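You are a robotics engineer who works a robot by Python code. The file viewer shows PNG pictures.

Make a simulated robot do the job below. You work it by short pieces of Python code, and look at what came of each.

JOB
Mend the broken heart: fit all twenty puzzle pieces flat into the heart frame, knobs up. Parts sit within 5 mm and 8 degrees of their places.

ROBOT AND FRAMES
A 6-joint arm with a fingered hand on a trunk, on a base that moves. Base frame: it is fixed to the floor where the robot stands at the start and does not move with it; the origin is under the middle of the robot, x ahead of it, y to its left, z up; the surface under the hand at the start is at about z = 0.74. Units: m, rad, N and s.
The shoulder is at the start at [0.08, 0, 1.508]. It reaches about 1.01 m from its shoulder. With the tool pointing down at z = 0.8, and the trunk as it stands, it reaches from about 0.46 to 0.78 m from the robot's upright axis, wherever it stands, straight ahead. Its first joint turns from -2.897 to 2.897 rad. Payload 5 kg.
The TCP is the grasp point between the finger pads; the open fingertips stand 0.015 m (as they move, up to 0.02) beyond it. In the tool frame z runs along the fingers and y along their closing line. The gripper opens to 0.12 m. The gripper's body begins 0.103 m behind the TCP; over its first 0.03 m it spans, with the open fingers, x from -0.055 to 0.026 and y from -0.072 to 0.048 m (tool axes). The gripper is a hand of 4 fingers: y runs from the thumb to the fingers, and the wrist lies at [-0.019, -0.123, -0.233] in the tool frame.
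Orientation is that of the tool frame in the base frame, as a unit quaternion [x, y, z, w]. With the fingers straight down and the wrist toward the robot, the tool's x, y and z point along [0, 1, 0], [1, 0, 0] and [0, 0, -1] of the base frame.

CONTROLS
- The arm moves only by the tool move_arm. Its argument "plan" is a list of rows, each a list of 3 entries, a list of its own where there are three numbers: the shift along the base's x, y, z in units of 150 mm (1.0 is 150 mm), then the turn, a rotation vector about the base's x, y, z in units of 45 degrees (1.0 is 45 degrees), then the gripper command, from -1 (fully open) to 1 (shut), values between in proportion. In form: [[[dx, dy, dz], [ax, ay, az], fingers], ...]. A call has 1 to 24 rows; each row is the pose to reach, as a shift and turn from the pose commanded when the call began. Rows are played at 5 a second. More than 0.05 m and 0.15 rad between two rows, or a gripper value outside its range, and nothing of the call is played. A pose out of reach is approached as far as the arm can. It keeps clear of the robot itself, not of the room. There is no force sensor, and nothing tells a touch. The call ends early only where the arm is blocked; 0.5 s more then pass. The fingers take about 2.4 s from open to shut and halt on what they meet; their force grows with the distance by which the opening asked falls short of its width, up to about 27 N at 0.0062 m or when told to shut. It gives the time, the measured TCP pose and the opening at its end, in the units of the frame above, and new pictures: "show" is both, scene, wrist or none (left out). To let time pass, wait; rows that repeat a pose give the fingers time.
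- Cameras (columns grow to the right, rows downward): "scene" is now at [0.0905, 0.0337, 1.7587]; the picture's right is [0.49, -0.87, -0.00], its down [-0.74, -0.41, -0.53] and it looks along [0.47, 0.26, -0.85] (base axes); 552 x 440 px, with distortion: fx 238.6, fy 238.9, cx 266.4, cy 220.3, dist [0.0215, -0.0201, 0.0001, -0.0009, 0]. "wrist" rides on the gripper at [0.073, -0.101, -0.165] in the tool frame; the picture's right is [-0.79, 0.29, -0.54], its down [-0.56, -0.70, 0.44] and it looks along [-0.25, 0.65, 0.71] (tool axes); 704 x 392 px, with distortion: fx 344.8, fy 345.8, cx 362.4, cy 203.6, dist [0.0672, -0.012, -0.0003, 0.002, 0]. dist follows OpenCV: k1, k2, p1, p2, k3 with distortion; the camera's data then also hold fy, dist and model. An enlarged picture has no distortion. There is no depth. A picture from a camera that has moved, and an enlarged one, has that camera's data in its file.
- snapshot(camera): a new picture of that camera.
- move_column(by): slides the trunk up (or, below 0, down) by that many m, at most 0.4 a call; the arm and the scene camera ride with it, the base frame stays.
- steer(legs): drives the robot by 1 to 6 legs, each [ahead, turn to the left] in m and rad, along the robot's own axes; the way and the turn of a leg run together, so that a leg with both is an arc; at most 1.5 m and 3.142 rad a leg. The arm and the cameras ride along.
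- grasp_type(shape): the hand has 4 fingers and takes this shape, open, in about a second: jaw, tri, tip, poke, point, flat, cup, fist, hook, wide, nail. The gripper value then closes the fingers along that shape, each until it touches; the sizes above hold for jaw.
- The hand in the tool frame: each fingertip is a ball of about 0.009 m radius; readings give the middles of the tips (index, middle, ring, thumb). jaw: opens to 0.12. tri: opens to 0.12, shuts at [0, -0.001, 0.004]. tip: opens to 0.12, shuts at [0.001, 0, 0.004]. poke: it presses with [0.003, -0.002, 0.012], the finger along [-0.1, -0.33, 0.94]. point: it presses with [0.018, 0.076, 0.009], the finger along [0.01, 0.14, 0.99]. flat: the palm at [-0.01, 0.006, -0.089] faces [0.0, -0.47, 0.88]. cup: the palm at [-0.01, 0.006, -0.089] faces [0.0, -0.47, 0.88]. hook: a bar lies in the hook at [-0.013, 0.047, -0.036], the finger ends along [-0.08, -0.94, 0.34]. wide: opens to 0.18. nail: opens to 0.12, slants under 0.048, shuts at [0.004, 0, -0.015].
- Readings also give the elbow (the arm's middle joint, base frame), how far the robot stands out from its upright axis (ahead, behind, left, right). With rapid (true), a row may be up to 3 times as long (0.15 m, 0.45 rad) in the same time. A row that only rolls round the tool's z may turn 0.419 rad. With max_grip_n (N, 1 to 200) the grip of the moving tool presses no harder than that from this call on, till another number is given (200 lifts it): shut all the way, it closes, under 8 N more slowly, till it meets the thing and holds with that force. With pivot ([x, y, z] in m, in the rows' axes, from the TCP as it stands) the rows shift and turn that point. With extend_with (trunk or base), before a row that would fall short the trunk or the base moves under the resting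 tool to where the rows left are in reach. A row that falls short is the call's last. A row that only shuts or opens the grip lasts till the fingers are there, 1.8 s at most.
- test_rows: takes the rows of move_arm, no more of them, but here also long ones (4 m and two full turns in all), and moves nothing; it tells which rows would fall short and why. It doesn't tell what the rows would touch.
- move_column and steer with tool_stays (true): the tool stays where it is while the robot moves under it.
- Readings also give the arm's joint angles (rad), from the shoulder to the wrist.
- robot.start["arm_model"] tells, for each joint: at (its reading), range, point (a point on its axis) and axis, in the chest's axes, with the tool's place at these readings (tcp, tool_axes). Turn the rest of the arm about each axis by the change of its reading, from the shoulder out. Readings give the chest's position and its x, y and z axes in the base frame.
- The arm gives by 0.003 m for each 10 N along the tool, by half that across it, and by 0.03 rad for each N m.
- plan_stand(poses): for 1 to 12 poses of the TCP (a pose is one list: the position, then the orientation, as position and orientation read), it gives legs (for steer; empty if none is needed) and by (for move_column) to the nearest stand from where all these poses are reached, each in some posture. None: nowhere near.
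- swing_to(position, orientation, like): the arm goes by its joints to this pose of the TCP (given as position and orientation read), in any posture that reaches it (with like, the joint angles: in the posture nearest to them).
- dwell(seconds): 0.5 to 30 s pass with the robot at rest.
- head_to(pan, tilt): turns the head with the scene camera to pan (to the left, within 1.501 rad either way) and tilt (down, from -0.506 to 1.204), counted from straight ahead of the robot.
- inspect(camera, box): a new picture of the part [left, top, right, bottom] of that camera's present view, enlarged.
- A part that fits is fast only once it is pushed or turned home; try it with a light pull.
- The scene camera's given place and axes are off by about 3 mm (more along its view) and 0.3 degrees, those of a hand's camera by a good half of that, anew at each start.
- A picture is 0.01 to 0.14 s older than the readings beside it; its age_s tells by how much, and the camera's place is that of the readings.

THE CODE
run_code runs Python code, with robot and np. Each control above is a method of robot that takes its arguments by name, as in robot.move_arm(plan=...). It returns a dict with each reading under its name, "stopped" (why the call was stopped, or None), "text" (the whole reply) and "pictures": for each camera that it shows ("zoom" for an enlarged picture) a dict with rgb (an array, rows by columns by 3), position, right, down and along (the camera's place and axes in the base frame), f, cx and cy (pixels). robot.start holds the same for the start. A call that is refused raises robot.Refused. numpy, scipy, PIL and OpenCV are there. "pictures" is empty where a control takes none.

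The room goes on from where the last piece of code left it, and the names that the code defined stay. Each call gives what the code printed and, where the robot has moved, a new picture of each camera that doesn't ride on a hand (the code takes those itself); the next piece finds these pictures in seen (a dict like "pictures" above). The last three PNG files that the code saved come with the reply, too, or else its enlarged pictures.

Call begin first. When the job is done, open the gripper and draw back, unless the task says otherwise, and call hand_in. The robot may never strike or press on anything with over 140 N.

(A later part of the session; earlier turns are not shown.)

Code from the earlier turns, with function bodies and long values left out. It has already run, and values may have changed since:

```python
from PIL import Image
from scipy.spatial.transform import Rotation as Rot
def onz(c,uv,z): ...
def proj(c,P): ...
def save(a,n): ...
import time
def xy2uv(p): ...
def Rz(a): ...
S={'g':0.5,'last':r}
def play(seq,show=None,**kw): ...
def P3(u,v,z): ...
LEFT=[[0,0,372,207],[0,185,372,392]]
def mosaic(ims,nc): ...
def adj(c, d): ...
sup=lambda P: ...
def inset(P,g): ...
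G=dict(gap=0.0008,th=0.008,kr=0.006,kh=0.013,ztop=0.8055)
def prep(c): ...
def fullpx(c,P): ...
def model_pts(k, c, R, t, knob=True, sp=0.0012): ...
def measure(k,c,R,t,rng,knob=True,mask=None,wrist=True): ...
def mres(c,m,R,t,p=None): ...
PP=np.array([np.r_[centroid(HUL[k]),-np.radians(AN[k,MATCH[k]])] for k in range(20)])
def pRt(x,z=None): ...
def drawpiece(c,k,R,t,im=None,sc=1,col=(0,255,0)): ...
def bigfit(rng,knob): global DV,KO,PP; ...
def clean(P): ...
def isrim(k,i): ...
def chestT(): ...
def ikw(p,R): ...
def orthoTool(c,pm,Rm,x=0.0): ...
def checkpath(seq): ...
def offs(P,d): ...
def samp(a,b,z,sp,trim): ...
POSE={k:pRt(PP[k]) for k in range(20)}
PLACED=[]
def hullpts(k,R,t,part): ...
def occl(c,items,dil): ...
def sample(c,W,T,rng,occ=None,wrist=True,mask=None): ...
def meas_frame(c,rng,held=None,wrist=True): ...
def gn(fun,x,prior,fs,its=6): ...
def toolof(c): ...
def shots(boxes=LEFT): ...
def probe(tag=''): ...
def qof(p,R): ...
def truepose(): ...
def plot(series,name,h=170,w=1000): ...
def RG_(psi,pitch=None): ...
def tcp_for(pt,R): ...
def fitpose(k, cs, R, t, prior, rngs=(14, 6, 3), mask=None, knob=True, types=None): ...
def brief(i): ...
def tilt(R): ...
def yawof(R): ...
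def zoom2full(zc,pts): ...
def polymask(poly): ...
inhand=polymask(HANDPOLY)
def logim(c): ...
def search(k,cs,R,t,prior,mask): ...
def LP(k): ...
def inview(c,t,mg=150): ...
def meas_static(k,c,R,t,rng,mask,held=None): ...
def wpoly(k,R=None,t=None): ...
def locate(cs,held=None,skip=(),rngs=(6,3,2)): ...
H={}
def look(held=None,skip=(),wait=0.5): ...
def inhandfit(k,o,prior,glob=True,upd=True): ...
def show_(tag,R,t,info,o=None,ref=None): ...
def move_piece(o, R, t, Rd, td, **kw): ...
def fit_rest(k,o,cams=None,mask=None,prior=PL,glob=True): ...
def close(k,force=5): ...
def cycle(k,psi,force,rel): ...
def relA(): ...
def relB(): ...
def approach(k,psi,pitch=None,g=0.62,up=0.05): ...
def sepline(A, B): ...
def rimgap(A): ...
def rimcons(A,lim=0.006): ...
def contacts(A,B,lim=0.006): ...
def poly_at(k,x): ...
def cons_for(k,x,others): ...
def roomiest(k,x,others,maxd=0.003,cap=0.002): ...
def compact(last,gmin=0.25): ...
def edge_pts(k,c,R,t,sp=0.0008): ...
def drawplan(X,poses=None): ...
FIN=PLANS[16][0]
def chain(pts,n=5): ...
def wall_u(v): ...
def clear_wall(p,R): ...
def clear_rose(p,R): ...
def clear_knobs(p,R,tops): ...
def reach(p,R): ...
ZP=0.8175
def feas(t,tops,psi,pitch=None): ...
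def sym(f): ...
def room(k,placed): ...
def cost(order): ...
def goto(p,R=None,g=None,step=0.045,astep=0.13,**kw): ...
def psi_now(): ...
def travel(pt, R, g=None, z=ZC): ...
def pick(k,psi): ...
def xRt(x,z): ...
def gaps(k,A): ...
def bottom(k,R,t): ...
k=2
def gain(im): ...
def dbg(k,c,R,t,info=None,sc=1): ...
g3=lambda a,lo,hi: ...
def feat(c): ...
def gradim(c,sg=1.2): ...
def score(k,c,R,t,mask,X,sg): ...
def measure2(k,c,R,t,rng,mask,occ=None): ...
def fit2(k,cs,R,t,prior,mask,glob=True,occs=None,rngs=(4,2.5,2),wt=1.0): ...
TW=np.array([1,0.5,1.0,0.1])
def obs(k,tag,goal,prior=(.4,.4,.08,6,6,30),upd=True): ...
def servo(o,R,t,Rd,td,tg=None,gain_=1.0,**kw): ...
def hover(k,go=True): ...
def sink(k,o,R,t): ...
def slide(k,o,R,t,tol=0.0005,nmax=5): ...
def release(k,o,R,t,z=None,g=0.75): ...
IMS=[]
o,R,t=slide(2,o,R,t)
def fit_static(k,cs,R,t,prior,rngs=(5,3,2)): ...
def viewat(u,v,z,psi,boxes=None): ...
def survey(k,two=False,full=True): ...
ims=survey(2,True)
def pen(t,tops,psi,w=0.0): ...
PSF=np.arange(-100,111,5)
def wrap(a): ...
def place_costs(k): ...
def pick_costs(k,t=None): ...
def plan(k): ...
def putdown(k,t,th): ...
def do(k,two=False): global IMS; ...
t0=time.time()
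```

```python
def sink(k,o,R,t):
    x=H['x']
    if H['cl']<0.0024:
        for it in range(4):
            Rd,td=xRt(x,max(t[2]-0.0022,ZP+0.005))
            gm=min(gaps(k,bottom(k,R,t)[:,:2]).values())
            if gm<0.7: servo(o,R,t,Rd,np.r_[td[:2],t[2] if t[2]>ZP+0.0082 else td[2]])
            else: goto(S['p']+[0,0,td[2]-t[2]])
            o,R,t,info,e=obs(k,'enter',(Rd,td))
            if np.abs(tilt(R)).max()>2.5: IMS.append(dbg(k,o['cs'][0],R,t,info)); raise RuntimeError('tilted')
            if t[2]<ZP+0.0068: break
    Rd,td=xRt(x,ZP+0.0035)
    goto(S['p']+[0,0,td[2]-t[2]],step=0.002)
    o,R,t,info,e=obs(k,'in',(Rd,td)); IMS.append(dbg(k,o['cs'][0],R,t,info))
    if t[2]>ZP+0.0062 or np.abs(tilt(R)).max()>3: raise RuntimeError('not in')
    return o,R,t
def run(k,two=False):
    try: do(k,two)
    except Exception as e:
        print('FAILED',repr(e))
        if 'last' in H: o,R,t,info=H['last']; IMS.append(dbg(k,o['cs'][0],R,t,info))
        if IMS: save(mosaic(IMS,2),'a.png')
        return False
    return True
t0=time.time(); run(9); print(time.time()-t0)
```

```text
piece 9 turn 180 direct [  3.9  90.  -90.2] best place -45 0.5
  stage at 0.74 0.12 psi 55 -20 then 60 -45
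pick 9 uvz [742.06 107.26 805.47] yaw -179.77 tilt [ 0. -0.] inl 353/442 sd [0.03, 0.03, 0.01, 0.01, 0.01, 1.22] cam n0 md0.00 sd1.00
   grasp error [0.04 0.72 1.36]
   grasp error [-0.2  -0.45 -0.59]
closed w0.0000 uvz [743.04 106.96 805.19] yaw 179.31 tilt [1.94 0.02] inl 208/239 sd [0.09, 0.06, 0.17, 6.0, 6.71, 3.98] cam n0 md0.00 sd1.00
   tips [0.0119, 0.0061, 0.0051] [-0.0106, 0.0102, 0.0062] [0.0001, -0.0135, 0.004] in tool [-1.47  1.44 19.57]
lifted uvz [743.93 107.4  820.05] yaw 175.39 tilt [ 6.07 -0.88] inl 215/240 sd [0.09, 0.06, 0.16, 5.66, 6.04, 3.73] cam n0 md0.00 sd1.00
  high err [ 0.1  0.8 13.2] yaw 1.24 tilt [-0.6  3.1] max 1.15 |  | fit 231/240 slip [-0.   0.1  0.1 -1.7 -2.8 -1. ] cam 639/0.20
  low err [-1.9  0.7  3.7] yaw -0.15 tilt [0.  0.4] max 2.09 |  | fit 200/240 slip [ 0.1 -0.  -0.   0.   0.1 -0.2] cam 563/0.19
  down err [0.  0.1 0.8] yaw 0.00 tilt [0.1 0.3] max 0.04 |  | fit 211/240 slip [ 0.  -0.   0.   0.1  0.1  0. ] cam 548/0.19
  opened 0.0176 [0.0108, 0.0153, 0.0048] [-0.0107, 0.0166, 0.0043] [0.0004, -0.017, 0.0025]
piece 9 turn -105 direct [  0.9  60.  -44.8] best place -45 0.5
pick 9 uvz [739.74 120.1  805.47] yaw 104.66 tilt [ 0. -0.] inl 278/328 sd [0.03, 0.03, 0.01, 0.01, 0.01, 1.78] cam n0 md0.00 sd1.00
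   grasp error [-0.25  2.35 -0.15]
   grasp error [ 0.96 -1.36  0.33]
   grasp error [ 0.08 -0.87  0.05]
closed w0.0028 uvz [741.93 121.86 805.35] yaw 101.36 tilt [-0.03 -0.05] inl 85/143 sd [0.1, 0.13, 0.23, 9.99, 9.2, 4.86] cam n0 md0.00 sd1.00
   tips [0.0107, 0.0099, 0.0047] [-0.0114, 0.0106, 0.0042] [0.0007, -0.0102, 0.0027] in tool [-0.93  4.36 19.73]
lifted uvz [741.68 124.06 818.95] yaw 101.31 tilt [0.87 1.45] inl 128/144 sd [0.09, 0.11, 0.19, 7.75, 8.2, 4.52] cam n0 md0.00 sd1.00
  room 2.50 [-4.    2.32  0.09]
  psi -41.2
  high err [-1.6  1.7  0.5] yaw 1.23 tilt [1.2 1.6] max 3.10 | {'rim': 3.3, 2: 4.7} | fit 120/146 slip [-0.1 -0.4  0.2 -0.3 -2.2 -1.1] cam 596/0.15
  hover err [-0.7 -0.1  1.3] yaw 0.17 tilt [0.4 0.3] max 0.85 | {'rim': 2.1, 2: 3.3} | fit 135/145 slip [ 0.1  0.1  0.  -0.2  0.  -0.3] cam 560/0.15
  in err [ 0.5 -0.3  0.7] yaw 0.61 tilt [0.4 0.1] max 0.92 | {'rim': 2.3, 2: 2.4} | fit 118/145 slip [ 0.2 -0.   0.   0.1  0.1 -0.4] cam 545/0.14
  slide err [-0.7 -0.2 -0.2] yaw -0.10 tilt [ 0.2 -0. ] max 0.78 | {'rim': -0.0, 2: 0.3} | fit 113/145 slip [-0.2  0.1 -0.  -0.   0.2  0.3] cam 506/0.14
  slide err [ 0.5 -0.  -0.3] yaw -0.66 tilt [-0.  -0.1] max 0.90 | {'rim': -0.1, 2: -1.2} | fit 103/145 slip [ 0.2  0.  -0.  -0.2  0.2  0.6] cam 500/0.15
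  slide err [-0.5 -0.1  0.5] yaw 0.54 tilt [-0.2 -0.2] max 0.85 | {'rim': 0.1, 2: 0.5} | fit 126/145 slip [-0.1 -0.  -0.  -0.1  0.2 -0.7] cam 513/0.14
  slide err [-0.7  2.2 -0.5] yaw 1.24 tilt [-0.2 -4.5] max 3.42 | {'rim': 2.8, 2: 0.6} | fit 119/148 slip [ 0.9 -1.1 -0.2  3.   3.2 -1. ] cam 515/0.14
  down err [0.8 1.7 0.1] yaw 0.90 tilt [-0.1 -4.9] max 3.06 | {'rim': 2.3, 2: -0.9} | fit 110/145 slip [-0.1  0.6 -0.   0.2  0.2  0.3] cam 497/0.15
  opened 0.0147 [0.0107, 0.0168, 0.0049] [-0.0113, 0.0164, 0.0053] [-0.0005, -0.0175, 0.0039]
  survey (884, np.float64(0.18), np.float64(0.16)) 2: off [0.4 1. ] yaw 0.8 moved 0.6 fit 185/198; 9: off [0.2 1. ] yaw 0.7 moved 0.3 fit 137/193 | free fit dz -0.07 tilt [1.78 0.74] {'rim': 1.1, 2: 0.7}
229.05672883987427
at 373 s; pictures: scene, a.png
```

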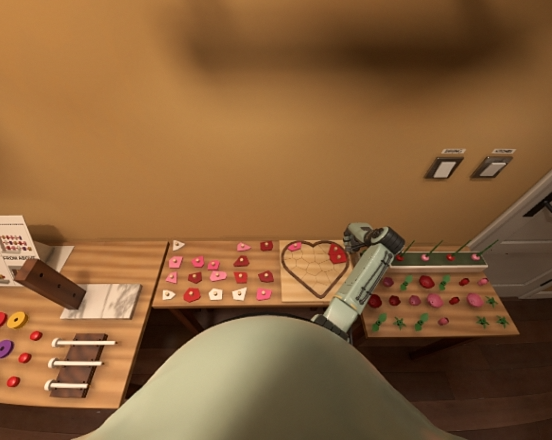

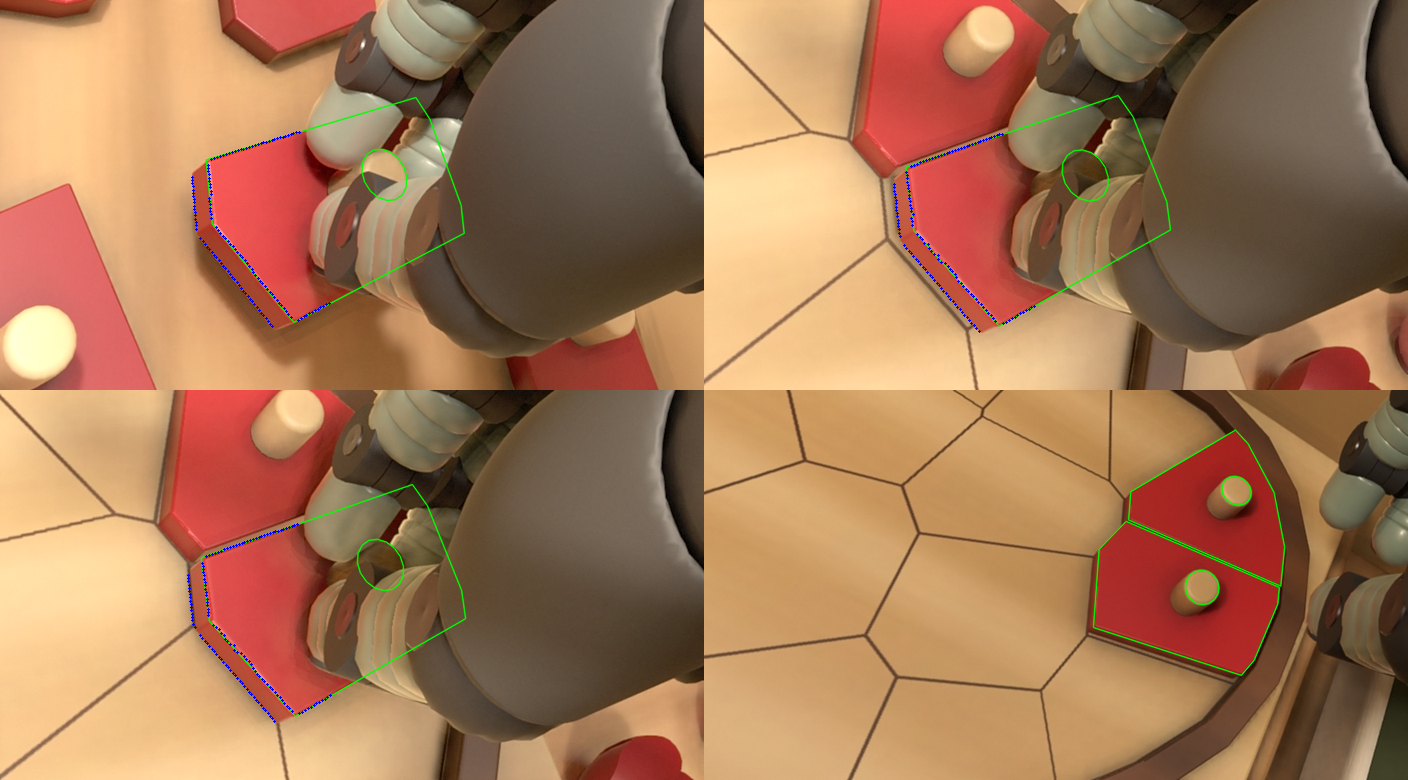

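```python
import inspect as _i
def locate(cs,held=None,skip=(),rngs=(6,3,2)):
    x=np.zeros(6); overtable=xy2uv(toolof(cs[0])[0])[1]>0.04
    for rng in rngs:
        ms=[]
        for c in cs:
            prep(c); ca=adj(c,x*1e-3); m=meas_frame(ca,rng,held)
            if m is not None and len(m['p']): ms.append((c,m))
            for j in POSE:
                if j in skip or (held and j==held[0]) or not inview(ca,POSE[j][1],40): continue
                if j not in PLACED and not overtable: continue
                m=meas_static(j,ca,*POSE[j],rng,None,held)
                if m is not None and len(m['p'])>5: m['p']=m['p']@POSE[j][0].T+POSE[j][1]; m['w']=TW[m['typ']]*(0.02 if j in PLACED else 0.15); ms.append((c,m))
        if not ms: return x,0,0,np.ones(6)
        grp=[]
        for c in cs:
            mm=[m for c_,m in ms if c_ is c]
            if mm: grp.append((c,{a:np.concatenate([m[a] for m in mm]) for a in('p','uv','n','w')}))
        def fun(x): return np.concatenate([((proj(adj(c,x*1e-3),m['p'])-m['uv'])*m['n']).sum(1) for c,m in grp]),np.concatenate([m['w'] for c,m in grp])*2
        x,r0,sd=gn(fun,x,np.array([1.7,1.7,1.7,1.1,1.1,1.1]),max(rng/5,0.5))
    return x,len(r0),np.median(np.abs(r0)),sd
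FORCE=3
close.__defaults__=(FORCE,)
slide.__defaults__=(0.00075,3)
GP=np.array([-0.0003,0.003,0.0085])
t0=time.time(); 
if run(3): 
    import shutil; shutil.copy('a.png','b.png'); save(np.array(Image.open('a.png')),'b.png'); run(15)
print(time.time()-t0)
```

```text
piece 3 turn 40 direct [  4.6 -40.   -0.2] best place -60 1.0
  stage at 0.72 0.14 psi -40 50 then -10 -60
pick 3 uvz [812.71 197.89 805.47] yaw -39.87 tilt [-0.  0.] inl 285/314 sd [0.04, 0.03, 0.01, 0.01, 0.01, 2.71] cam n14 md0.68 sd0.59
   grasp error [-0.78 -2.02 -0.68]
   grasp error [-0.35  0.67  0.06]
closed w0.0032 uvz [812.47 198.36 805.47] yaw -45.56 tilt [-0.82  0.5 ] inl 112/112 sd [0.17, 0.13, 0.24, 8.54, 11.96, 7.57] cam n19 md0.15 sd0.59
   tips [0.013, 0.0099, 0.0047] [-0.011, 0.0122, 0.004] [-0.0008, -0.0118, 0.0041] in tool [-0.55  4.27 19.75]
lifted uvz [811.52 194.92 819.98] yaw -46.38 tilt [0.59 1.21] inl 109/125 sd [0.11, 0.11, 0.19, 8.1, 9.19, 5.74] cam n17 md0.23 sd0.55
  high err [-0.9 -2.4 15.4] yaw -0.09 tilt [1.1 0.1] max 2.66 |  | fit 101/125 slip [ 0.1 -0.3 -0.   0.6  0.9 -0. ] cam 1881/0.15
  low err [-0.2  1.4  3.5] yaw 0.55 tilt [0.3 0.2] max 1.71 |  | fit 113/125 slip [ 0.   0.  -0.   0.1  0.1 -0.1] cam 1534/0.15
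  down err [0.  0.1 0.2] yaw -0.44 tilt [0.1 0.1] max 0.29 |  | fit 117/125 slip [-0.1  0.2 -0.  -0.2 -0.1  0.4] cam 1515/0.15
  opened 0.0134 [0.0117, 0.0145, 0.005] [-0.0109, 0.0157, 0.004] [0.0007, -0.0168, 0.0037]
piece 3 turn -50 direct [  1.1 -10.  -60.1] best place -60 1.0
pick 3 uvz [719.61 141.47 805.47] yaw 50.81 tilt [-0.  0.] inl 232/236 sd [0.04, 0.07, 0.01, 0.01, 0.01, 4.91] cam n745 md0.33 sd0.20
   grasp error [0.54 0.35 1.81]
   grasp error [-0.58  0.04  0.05]
closed w0.0049 uvz [719.57 142.12 805.44] yaw 51.93 tilt [-0.19  0.06] inl 125/125 sd [0.12, 0.12, 0.25, 12.94, 7.96, 5.63] cam n728 md0.35 sd0.18
   tips [0.0113, 0.0102, 0.0052] [-0.011, 0.0098, 0.0046] [0.0, -0.0137, 0.0032] in tool [-0.26  2.77 19.58]
lifted uvz [719.65 142.24 818.86] yaw 52.05 tilt [-0.21 -0.23] inl 125/125 sd [0.1, 0.11, 0.2, 12.72, 7.94, 5.5] cam n729 md0.37 sd0.19
  room 2.22 [-4.    3.92  0.  ]
  psi -61.9
  high err [-1.   1.4 -0.8] yaw -0.36 tilt [-0.5 -1.2] max 2.00 | {'rim': 2.7, 9: 2.8} | fit 74/124 slip [ 0.4  0.  -0.   0.6  1.2  0.4] cam 847/0.15
  hover err [-0.7 -0.   2.6] yaw -0.04 tilt [-0.3 -0.3] max 0.64 | {'rim': 1.8, 9: 2.8} | fit 83/124 slip [ 0.  -0.   0.  -0.1 -0.1  0. ] cam 759/0.15
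  hover err [ 0.4 -0.   0.5] yaw -0.12 tilt [-0.2 -0.2] max 0.46 | {'rim': 2.5, 9: 1.8} | fit 83/124 slip [ 0.   0.   0.  -0.1 -0.1  0.1] cam 722/0.14
  enter err [ 0.3 -0.1 -0. ] yaw -0.12 tilt [-0.3 -0. ] max 0.43 | {'rim': 2.4, 9: 1.8} | fit 94/124 slip [-0.   0.   0.  -0.1 -0.1  0. ] cam 729/0.14
  enter err [ 0.3 -0.2 -0. ] yaw -0.06 tilt [-0.2  0. ] max 0.45 | {'rim': 2.4, 9: 1.9} | fit 100/124 slip [-0.   0.   0.  -0.1 -0.1 -0.1] cam 714/0.14
  in err [ 0.3 -0.2  0.5] yaw -0.08 tilt [-0.2  0.3] max 0.44 | {'rim': 2.2, 9: 1.9} | fit 109/124 slip [-0.1  0.   0.  -0.2 -0.1 -0. ] cam 712/0.14
  slide err [ 0.7 -0.3 -0.3] yaw 0.05 tilt [-0.1  0.2] max 0.85 | {'rim': 0.1, 9: -0.4} | fit 110/118 slip [-0.1  0.7 -0.   0.2 -0.  -0.1] cam 652/0.14
  slide err [-0.6 -0.3 -0.5] yaw 1.49 tilt [0.1 0.2] max 1.37 | {'rim': -0.5, 9: 0.7} | fit 138/144 slip [-0.3 -0.1 -0.   0.1 -0.2 -1.5] cam 648/0.14
  slide err [-0.4 -0.5 -0.1] yaw 0.97 tilt [0.4 0.2] max 1.17 | {'rim': -0.4, 9: 0.9} | fit 139/142 slip [-0.  -0.  -0.   0.1 -0.2 -0.5] cam 650/0.14
  down err [-0.6 -0.5  0. ] yaw 0.11 tilt [0.4 0.4] max 0.88 | {'rim': -0.5, 9: 1.0} | fit 120/122 slip [-0.2 -0.2  0.  -0.1 -0.1  0.8] cam 631/0.14
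  opened 0.015 [0.012, 0.0167, 0.0049] [-0.0126, 0.0169, 0.0039] [-0.0006, -0.0164, 0.0031]
  survey (1157, np.float64(0.15), np.float64(0.15)) 2: off [0.8 0.9] yaw 0.7 moved 0.4 fit 241/244; 9: off [0.5 1. ] yaw 0.5 moved 0.4 fit 147/193; 3: off [-0.2  0.5] yaw 0.1 moved 0.0 fit 128/131 | free fit dz 1.19 tilt [0.62 0.08] {'rim': 0.6, 9: 0.8}
piece 15 turn 90 direct [  2.3 -35.   54.9] best place -10 0.0
pick 15 uvz [598.67 473.51 805.47] yaw -89.96 tilt [-0.  0.] inl 270/270 sd [0.04, 0.04, 0.01, 0.01, 0.01, 2.36] cam n726 md0.27 sd0.28
   grasp error [0.83 0.41 1.27]
   grasp error [-0.16 -1.05 -0.2 ]
   grasp error [-0.6   0.73  0.34]
closed w0.0023 uvz [598.55 473.56 805.45] yaw -91.30 tilt [-0.07  0.84] inl 113/119 sd [0.14, 0.11, 0.25, 10.46, 14.6, 9.43] cam n565 md0.28 sd0.32
   tips [0.0121, 0.0085, 0.0055] [-0.0114, 0.011, 0.0053] [0.0007, -0.0133, 0.0042] in tool [-0.49  3.35 19.91]
lifted uvz [598.82 474.   818.93] yaw -91.46 tilt [-0.18  0.64] inl 113/119 sd [0.12, 0.09, 0.19, 10.01, 13.97, 9.09] cam n695 md0.23 sd0.28
  room 2.50 [-4.   -3.18  1.62]
  psi 58.0
  high err [-1.6 -1.2 -0.5] yaw -6.12 tilt [ 0.2 -0.5] max 4.45 | {'rim': 1.5, 1: 1.3} | fit 110/119 slip [-0.  -0.2 -0.1 -0.9  0.5  6.1] cam 286/0.20
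  hover err [-0.4  0.1  2. ] yaw 0.08 tilt [ 0.  -0.3] max 0.43 | {'rim': 2.4, 1: 2.9} | fit 111/121 slip [ 0.  -0.  -0.   0.   0.1 -0. ] cam 273/0.19
  in err [-0.2  0.8  0.9] yaw 0.10 tilt [ 0.  -0.4] max 0.98 | {'rim': 1.6, 1: 3.3} | fit 110/119 slip [-0.  0. -0. -0.  0. -0.] cam 264/0.18
  slide err [ 0.1 -0.5 -0.5] yaw 0.21 tilt [-0.2 -0.4] max 0.55 | {'rim': 0.4, 1: -0.9} | fit 110/119 slip [-0.1  0.1 -0.  -0.2 -0.2 -0. ] cam 255/0.18
  down err [ 0.4 -0.1  0.3] yaw 0.35 tilt [-0.5 -0.5] max 0.57 | {'rim': -0.2, 1: -0.8} | fit 110/119 slip [-0.1  0.  -0.  -0.2 -0.2 -0.1] cam 254/0.18
  opened 0.0134 [0.0111, 0.0172, 0.0053] [-0.0118, 0.0175, 0.0049] [-0.0006, -0.0181, 0.004]
  survey (360, np.float64(0.2), np.float64(0.22)) 1: off [0.6 0.1] yaw 0.5 moved 1.0 fit 156/160; 15: off [ 0.5 -0.8] yaw 1.1 moved 0.0 fit 143/149 | free fit dz 1.87 tilt [0.63 0.42] {'rim': 0.2, 1: 0.5}
339.8967525959015
at 473 s; pictures: scene, b.png, a.png
```

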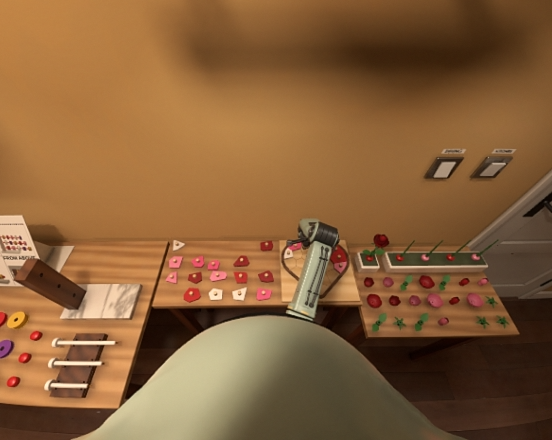

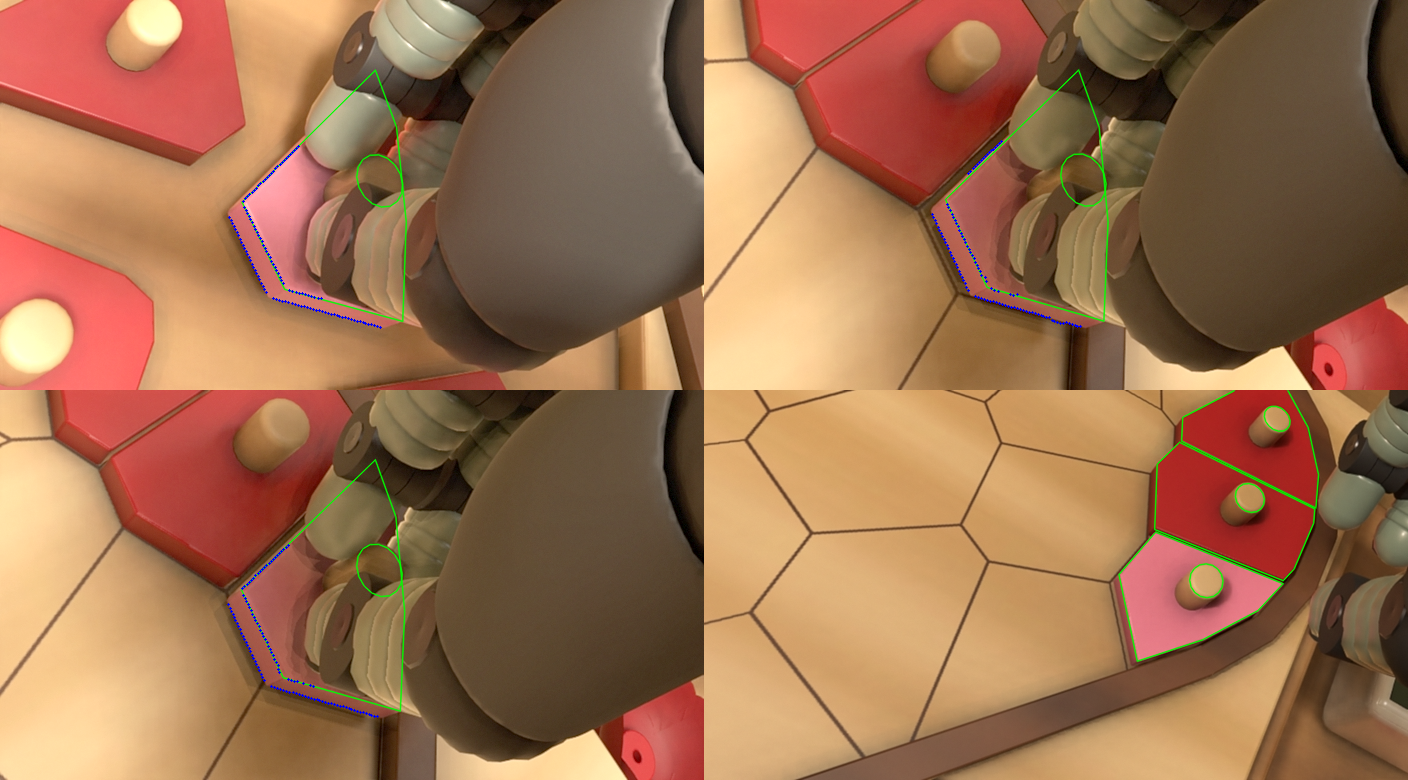

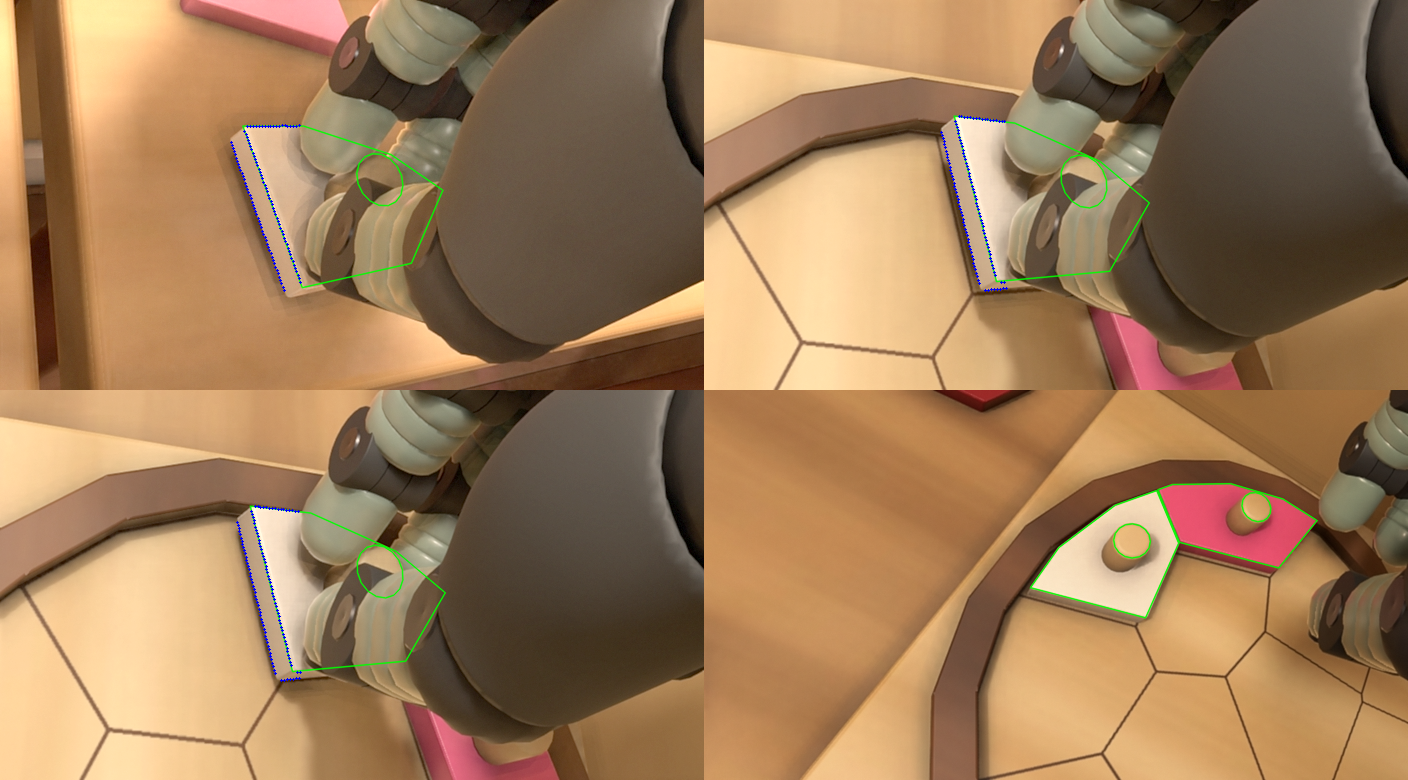

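```python
def two(a,b):
    t0=time.time()
    if run(a): save(np.array(Image.open('a.png')),'b.png'); run(b)
    print(time.time()-t0)
two(13,6)
```

```text
piece 13 turn -132 direct [  1.5  80.  -52.3] best place -10 0.0
pick 13 uvz [671.   197.72 805.47] yaw 132.09 tilt [ 0. -0.] inl 277/350 sd [0.03, 0.04, 0.01, 0.01, 0.01, 2.23] cam n966 md0.20 sd0.20
   grasp error [-0.13  0.23  1.23]
   grasp error [-0.04  0.18  0.08]
closed w0.0055 uvz [671.58 198.7  805.62] yaw 128.91 tilt [ 0.09 -1.09] inl 153/186 sd [0.06, 0.11, 0.23, 5.5, 7.29, 2.8] cam n870 md0.21 sd0.18
   tips [0.0112, 0.0109, 0.0043] [-0.0116, 0.0119, 0.0038] [-0.0005, -0.0116, 0.003] in tool [-0.7   4.2  19.38]
lifted uvz [671.46 199.62 818.81] yaw 128.82 tilt [ 0.24 -1.17] inl 150/186 sd [0.05, 0.1, 0.18, 5.47, 6.82, 2.74] cam n953 md0.19 sd0.19
  room 2.50 [ 3.08  0.9  -0.  ]
  psi -48.8
  high err [-1.4  0.4 -0.2] yaw -0.33 tilt [ 1.4 -0.9] max 1.87 | {'rim': 1.0} | fit 157/179 slip [ 0.1 -0.1 -0.1  1.4 -0.3  0.4] cam 1409/0.12
  hover err [0.1 0.8 1.7] yaw 0.12 tilt [ 0.2 -0.5] max 0.97 | {'rim': 1.9} | fit 161/179 slip [ 0.   0.  -0.   0.2 -0.1  0. ] cam 1297/0.11
  in err [-0.7  0.9  0.5] yaw 0.01 tilt [ 0.1 -0.9] max 1.26 | {'rim': 1.3} | fit 155/179 slip [ 0.2 -0.1  0.   0.2  0.3  0.1] cam 1246/0.11
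  slide err [ 0.8 -0.4 -0.4] yaw -0.00 tilt [ 0.3 -0.1] max 0.90 | {'rim': 0.5} | fit 132/178 slip [-0.1  1.   0.  -0.1 -0.4  0. ] cam 1192/0.11
  slide err [ 0.2 -0.7  0.3] yaw -0.04 tilt [0.5 0. ] max 0.74 | {'rim': -0.2} | fit 129/175 slip [ 0.1  0.4  0.   0.  -0.2  0. ] cam 1199/0.12
  down err [ 0.6 -1.2  0.2] yaw -0.02 tilt [0.7 0.3] max 1.38 | {'rim': -0.3} | fit 122/173 slip [-0.1  0.6  0.  -0.1 -0.3 -0. ] cam 1174/0.12
  opened 0.0159 [0.0112, 0.017, 0.0031] [-0.0117, 0.0158, 0.0049] [0.0006, -0.0177, 0.0043]
  survey (1112, np.float64(0.13), np.float64(0.17)) 1: off [1.  0.2] yaw 0.2 moved 0.4 fit 151/153; 13: off [ 0.4 -0.7] yaw 0.2 moved 0.0 fit 179/181 | free fit dz -0.02 tilt [-0.16  0.46] {'rim': -0.1}
piece 6 turn 88 direct [  2.4 -30.   58.2] best place -40 0.4
pick 6 uvz [740.91 382.38 805.47] yaw -88.39 tilt [0. 0.] inl 280/282 sd [0.03, 0.03, 0.01, 0.01, 0.01, 2.1] cam n377 md0.25 sd0.22
   grasp error [-0.15 -0.12  1.  ]
   grasp error [ 0.3   0.84 -0.13]
closed w0.0042 uvz [740.29 381.15 805.62] yaw -90.33 tilt [0.9  0.95] inl 113/125 sd [0.11, 0.1, 0.24, 9.89, 8.77, 5.05] cam n414 md0.25 sd0.19
   tips [0.011, 0.0099, 0.0047] [-0.0115, 0.0117, 0.0039] [0.0001, -0.0121, 0.0029] in tool [-1.3   3.78 19.24]
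lifted uvz [740.37 381.37 820.19] yaw -90.58 tilt [1.37 1.85] inl 100/124 sd [0.1, 0.09, 0.19, 9.98, 9.05, 5.08] cam n376 md0.33 sd0.22
  room 2.50 [-0.5  -3.58  0.  ]
  psi 60.6
  high err [-1.8 -1.9  0.4] yaw -0.07 tilt [3. 2.] max 3.19 | {'rim': 2.5, 15: 5.2} | fit 102/126 slip [ 0.3 -0.4 -0.1  3.1  1.6  0.1] cam 247/0.21
  hover err [-1.4 -0.   1.8] yaw -0.13 tilt [0.5 0.2] max 1.51 | {'rim': 1.5, 15: 3.9} | fit 110/126 slip [ 0.1 -0.2 -0.   0.1  0.3  0.3] cam 240/0.19
  in err [-1.   0.5 -0.1] yaw 0.02 tilt [0.7 0.3] max 1.16 | {'rim': 1.5, 15: 3.4} | fit 112/126 slip [ 0.1 -0.  -0.   0.2  0.2 -0.2] cam 198/0.19
  slide err [-0.3 -0.7  0.6] yaw 0.84 tilt [0.1 0.3] max 1.28 | {'rim': 0.7, 15: 1.1} | fit 99/130 slip [ 0.3 -0.2  0.  -0.1 -0.  -0.8] cam 205/0.19
  slide err [ 0.3  0.2 -0.1] yaw 0.15 tilt [0.4 0.4] max 0.37 | {'rim': 0.0, 15: 0.1} | fit 113/125 slip [-0.4  0.3 -0.   0.3  0.1  0.2] cam 181/0.19
  down err [0.4 0.4 1. ] yaw 0.34 tilt [0.6 0.6] max 0.59 | {'rim': -0.2, 15: 0.1} | fit 106/124 slip [ 0.  -0.  -0.   0.2  0.1 -0.2] cam 184/0.19
  opened 0.0152 [0.0121, 0.016, 0.0044] [-0.0122, 0.0175, 0.0048] [-0.0001, -0.018, 0.0044]
  survey (640, np.float64(0.35), np.float64(0.22)) 15: off [ 1.2 -0.2] yaw 0.2 moved 0.7 fit 173/177; 6: off [0.3 0.1] yaw 0.5 moved 0.3 fit 131/153 | free fit dz 0.98 tilt [1.48 0.77] {'rim': -0.0, 15: 1.0}
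258.1755793094635
at 543 s; pictures: scene, b.png, a.png
```

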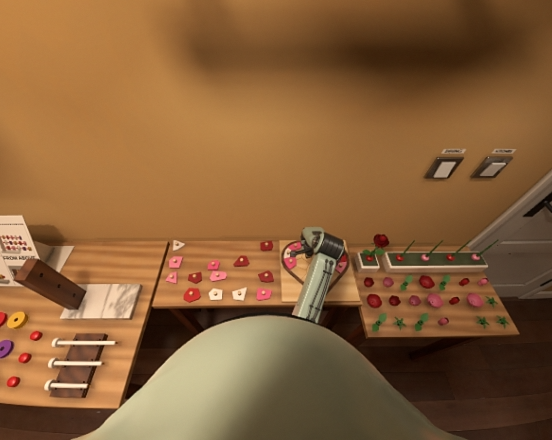

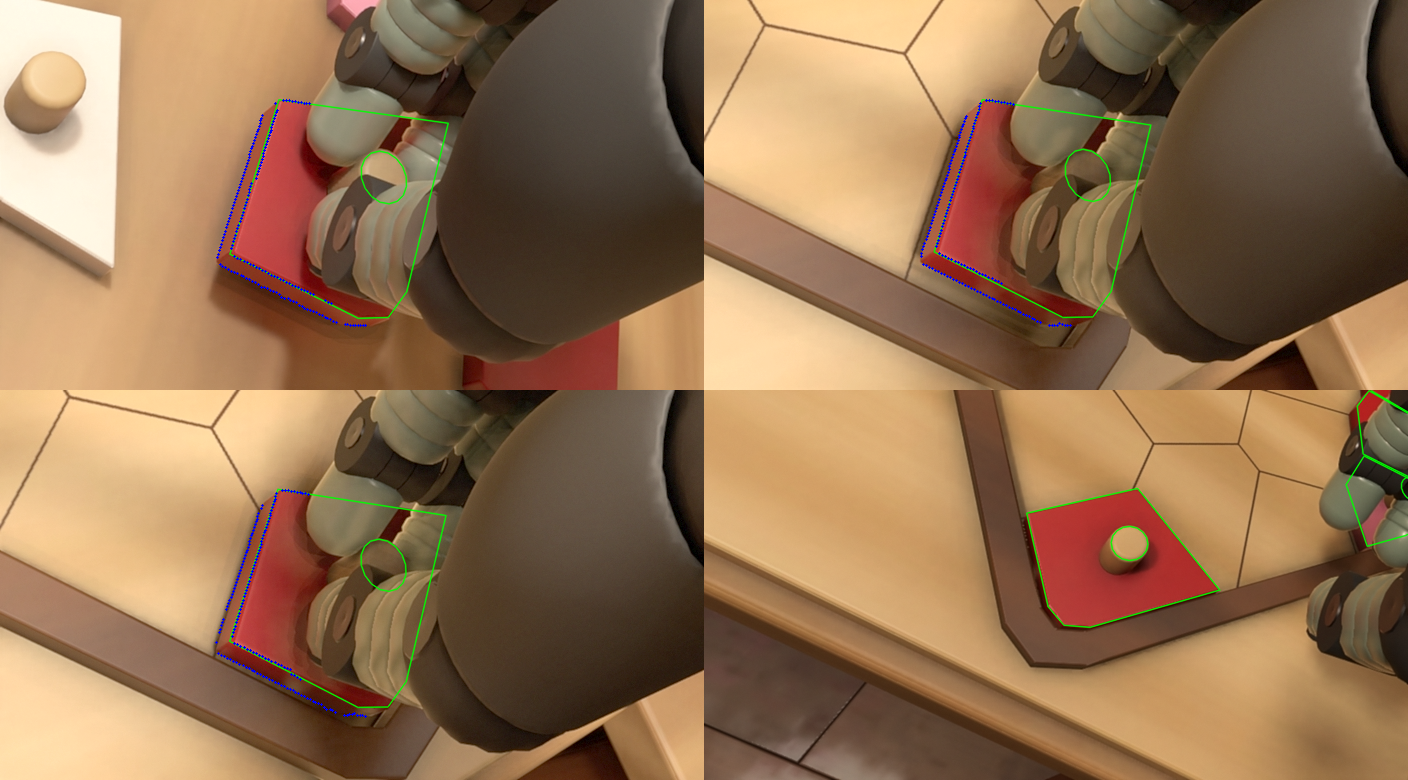

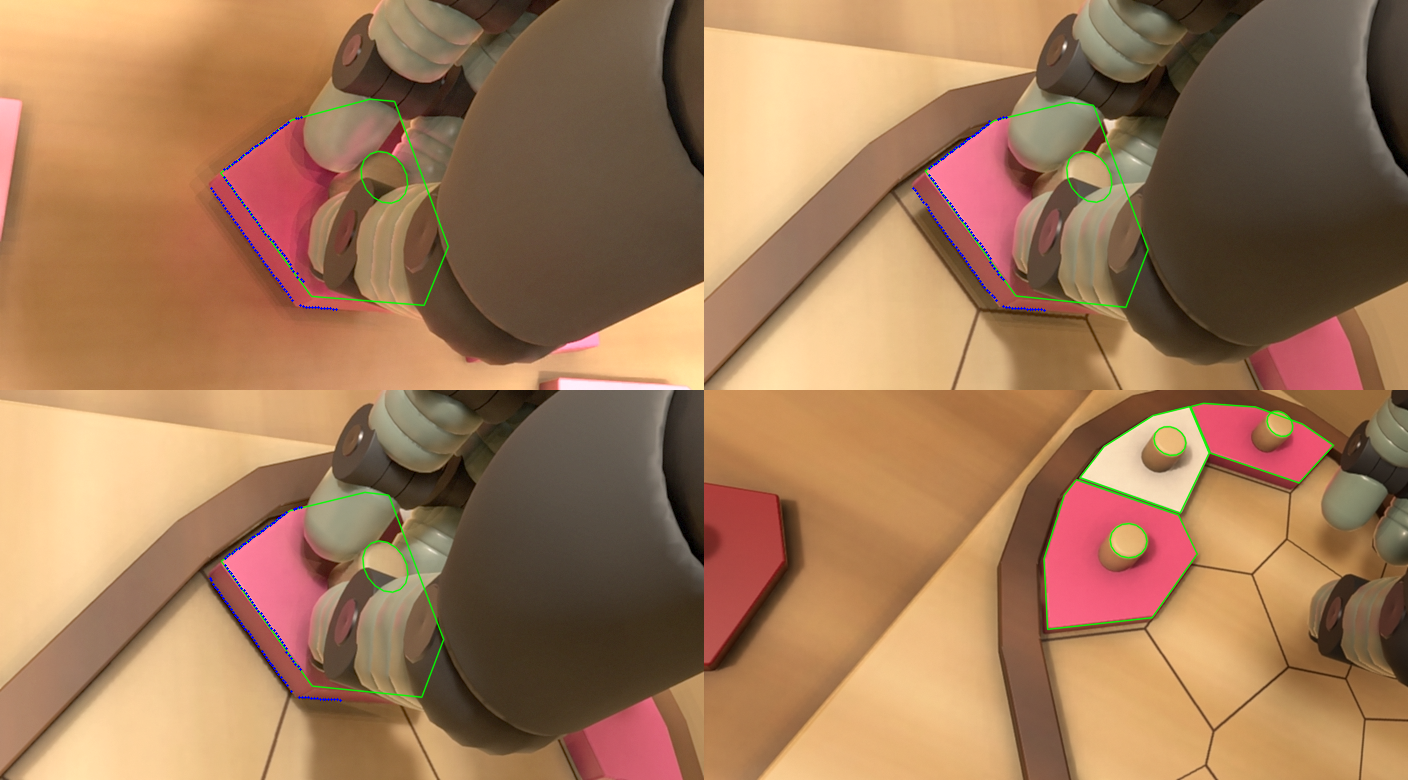

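```python
two(18,7)
```

```text
piece 18 turn -152 direct [  2.3  80.  -72.3] best place -10 0.0
pick 18 uvz [600.08 197.15 805.47] yaw 152.27 tilt [-0. -0.] inl 322/326 sd [0.03, 0.04, 0.01, 0.01, 0.01, 2.29] cam n282 md0.15 sd0.50
   grasp error [0.15 0.46 1.94]
   grasp error [-0.07 -1.14  0.23]
   grasp error [ 0.09 -0.23  0.08]
closed w0.0041 uvz [598.48 198.95 805.57] yaw 153.76 tilt [ 0.16 -0.39] inl 181/182 sd [0.05, 0.13, 0.23, 4.95, 4.9, 2.37] cam n219 md0.20 sd0.52
   tips [0.0123, 0.0133, 0.0051] [-0.0107, 0.0082, 0.0053] [-0.0002, -0.0115, 0.003] in tool [ 1.5   4.26 19.48]
lifted uvz [597.75 198.28 820.99] yaw 154.00 tilt [ 0.62 -0.54] inl 180/181 sd [0.05, 0.1, 0.19, 4.88, 4.82, 2.32] cam n264 md0.21 sd0.51
  room 2.50 [0.  2.7 0. ]
  psi -73.8
  high err [-1.3  0.7  0.1] yaw -0.41 tilt [ 1.  -0.1] max 1.79 | {'rim': 1.8, 3: 6.0} | fit 160/182 slip [-0.2 -0.1 -0.1  0.  -1.   0.6] cam 892/0.14
  hover err [ 1.  -0.3  2.6] yaw 0.07 tilt [ 0.1 -0. ] max 1.08 | {'rim': 3.0, 3: 3.7} | fit 163/182 slip [ 0.  -0.  -0.  -0.1  0.  -0. ] cam 845/0.13
  hover err [-1.   0.7 -0.4] yaw 0.10 tilt [0.1 0.1] max 1.27 | {'rim': 2.2, 3: 5.8} | fit 167/182 slip [ 0.  -0.  -0.  -0.1  0.  -0. ] cam 857/0.13
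  in err [-1.4  0.5 -0. ] yaw 0.11 tilt [0.2 0. ] max 1.50 | {'rim': 1.8, 3: 5.9} | fit 176/182 slip [-0.   0.  -0.   0.  -0.1 -0. ] cam 790/0.12
  slide err [ 0.3 -0.1 -0.3] yaw -0.39 tilt [0.2 0. ] max 0.54 | {'rim': 0.1, 3: 2.8} | fit 176/182 slip [-0.   0.  -0.  -0.  -0.1 -0. ] cam 772/0.12
  down err [-0.6  0.9  0.9] yaw -0.45 tilt [0.3 0.1] max 1.26 | {'rim': 0.1, 3: 4.2} | fit 178/182 slip [-0.   0.  -0.  -0.  -0.   0.1] cam 787/0.12
  opened 0.0166 [0.0107, 0.0199, 0.0054] [-0.0108, 0.0164, 0.0055] [0.0, -0.0165, 0.0045]
  survey (1508, np.float64(0.17), np.float64(0.16)) 15: off [1.3 0. ] yaw 0.2 moved 0.3 fit 108/123; 13: off [ 0.  -0.5] yaw -0.0 moved 0.4 fit 135/165; 6: off [0.5 0.2] yaw 0.9 moved 0.3 fit 136/142; 18: off [-0.6  0.8] yaw -0.4 moved 1.4 fit 130/136 | free fit dz 0.66 tilt [ 0.05 -0.18] {'rim': 0.1, 3: 4.2}
piece 7 turn -163 direct [  2.8 105.  -57.9] best place -50 0.7
pick 7 uvz [749.3  290.68 805.47] yaw 164.56 tilt [-0.  0.] inl 29/276 sd [0.29, 0.75, 0.01, 0.01, 0.01, 12.49] cam n958 md0.25 sd0.21
FAILED RuntimeError('poor fit')
163.277503490448
at 586 s; pictures: scene, b.png, a.png
```

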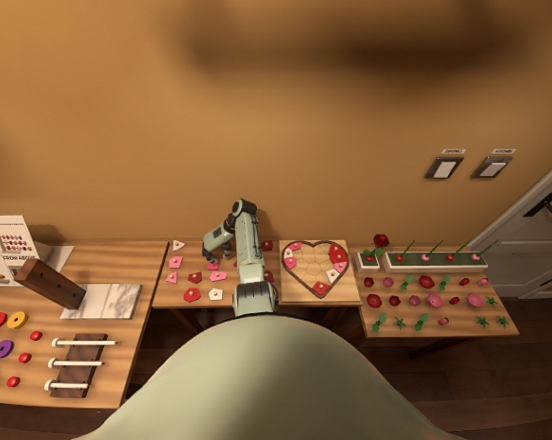

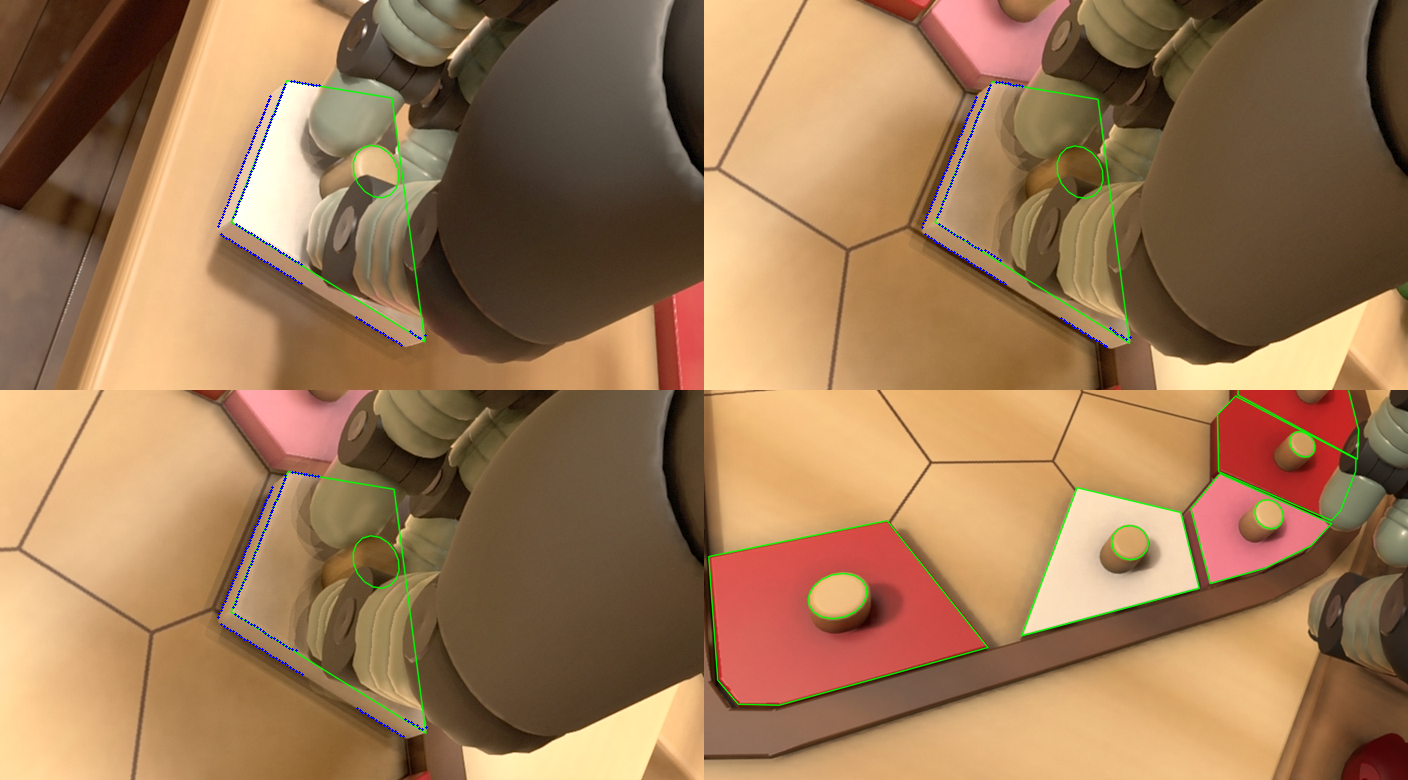

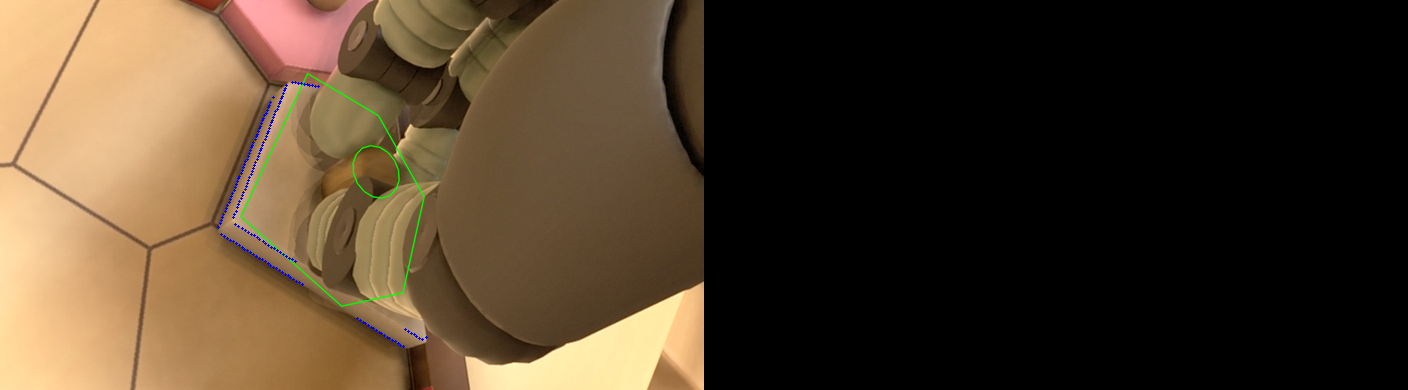

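```python
POSE[7]=pRt(PP[7]); o=look(skip=[7])
R,t,info=fit_rest(7,o,prior=[2,2,.01,.01,.01,30],glob=False); show_('local',R,t,info,o)
save(mosaic([dbg(7,c,*POSE[7]) for c in o['cs']],2),'a.png'); print(o['x'])
```

```text
local uvz [741.45 289.13 805.47] yaw 163.13 tilt [-0.  0.] inl 22/254 sd [0.32, 0.44, 0.01, 0.01, 0.01, 24.89] cam n962 md0.25 sd0.21
[ 0.86627346 -0.0233243   0.07321516  0.19836884  0.8842362   0.08853594]
at 586 s; pictures: scene, a.png
```

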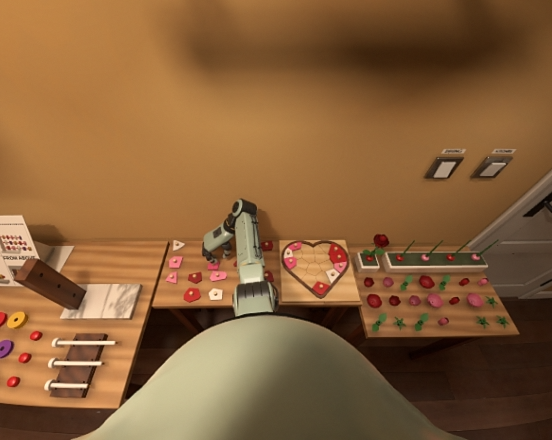

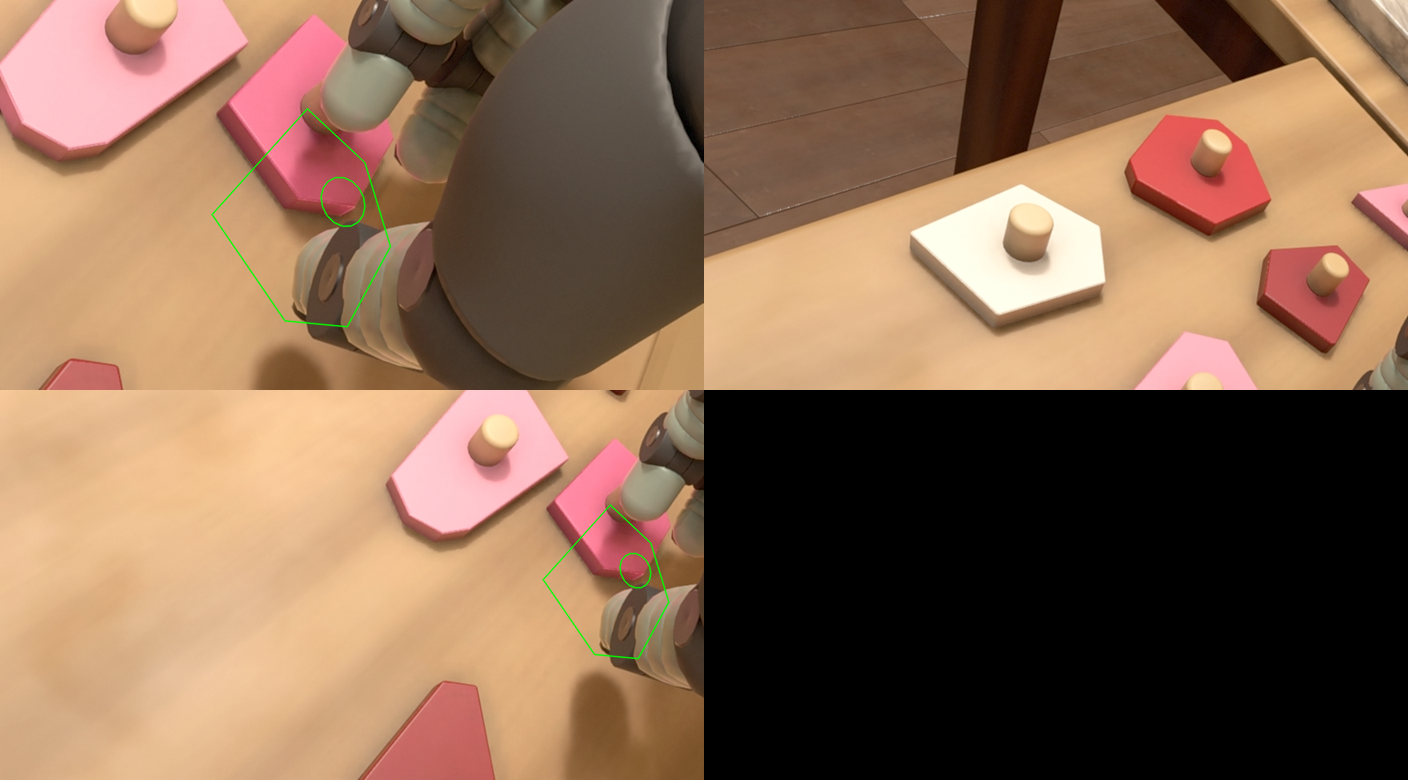

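```python
c=o['cs'][0]; guess=onz(c,(322,112),G['ztop'])[0]; print(xy2uv(guess))
POSE[7]=(POSE[7][0],guess)
goto(S['p']+[0,0,0.05]); 
def refit_loose(views_):
    cs=[]
    for (u,v,z,psi) in views_:
        travel(P3(u,v,0.8),RG_(psi),z=z); S['last']=robot.dwell(seconds=0.5); c=shots(LEFT); x,nn,md,sd=locate(c); cs+=[adj(a,x*1e-3) for a in c]
    for j in list(POSE):
        if j in PLACED: continue
        cc=[a for a in cs if inview(a,POSE[j][1],-20)]
        if not cc: print(j,'not seen'); continue
        R,t,info=fit2(j,cc,*POSE[j],[3,3,.01,.01,.01,100] if j==7 else [1,1,.01,.01,.01,20],inhand)
        print(j,np.round(xy2uv(t-POSE[j][1])*1e3,1),round(wrap(yawof(R)-yawof(POSE[j][0])),1),info['inl'],info['tot'])
        if info['inl']>0.6*info['tot'] and info['inl']>80: POSE[j]=(R,t)
    ims=[]
    for a in cs:
        im=a['rgb'].copy()
        for j in POSE:
            if inview(a,POSE[j][1]): drawpiece(a,j,*POSE[j],im=im)
        ims.append(im)
    save(mosaic(ims,2),'a.png')
refit_loose([(0.72,0.25,0.92,20),(0.68,0.04,0.92,10)])
```

```text
[0.72549397 0.31580874]
0 [ 0.1 -0.1] -0.1 282 282
4 [-0.6 -0.9] -0.2 216 221
5 [0.1 0. ] -0.1 350 350
7 [-0.4 -1.3] 0.9 418 566
8 [-0.1 -0.9] -0.1 437 540
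10 [0.4 0.1] -0.0 189 203
11 [-0.1 -0.1] -0.0 254 282
12 [-0.   0.2] -0.3 402 485
14 [-0.3 -0.8] 0.0 284 289
16 not seen
17 not seen
19 [-0.2 -0.8] -0.1 148 196
at 594 s; pictures: scene, a.png
```

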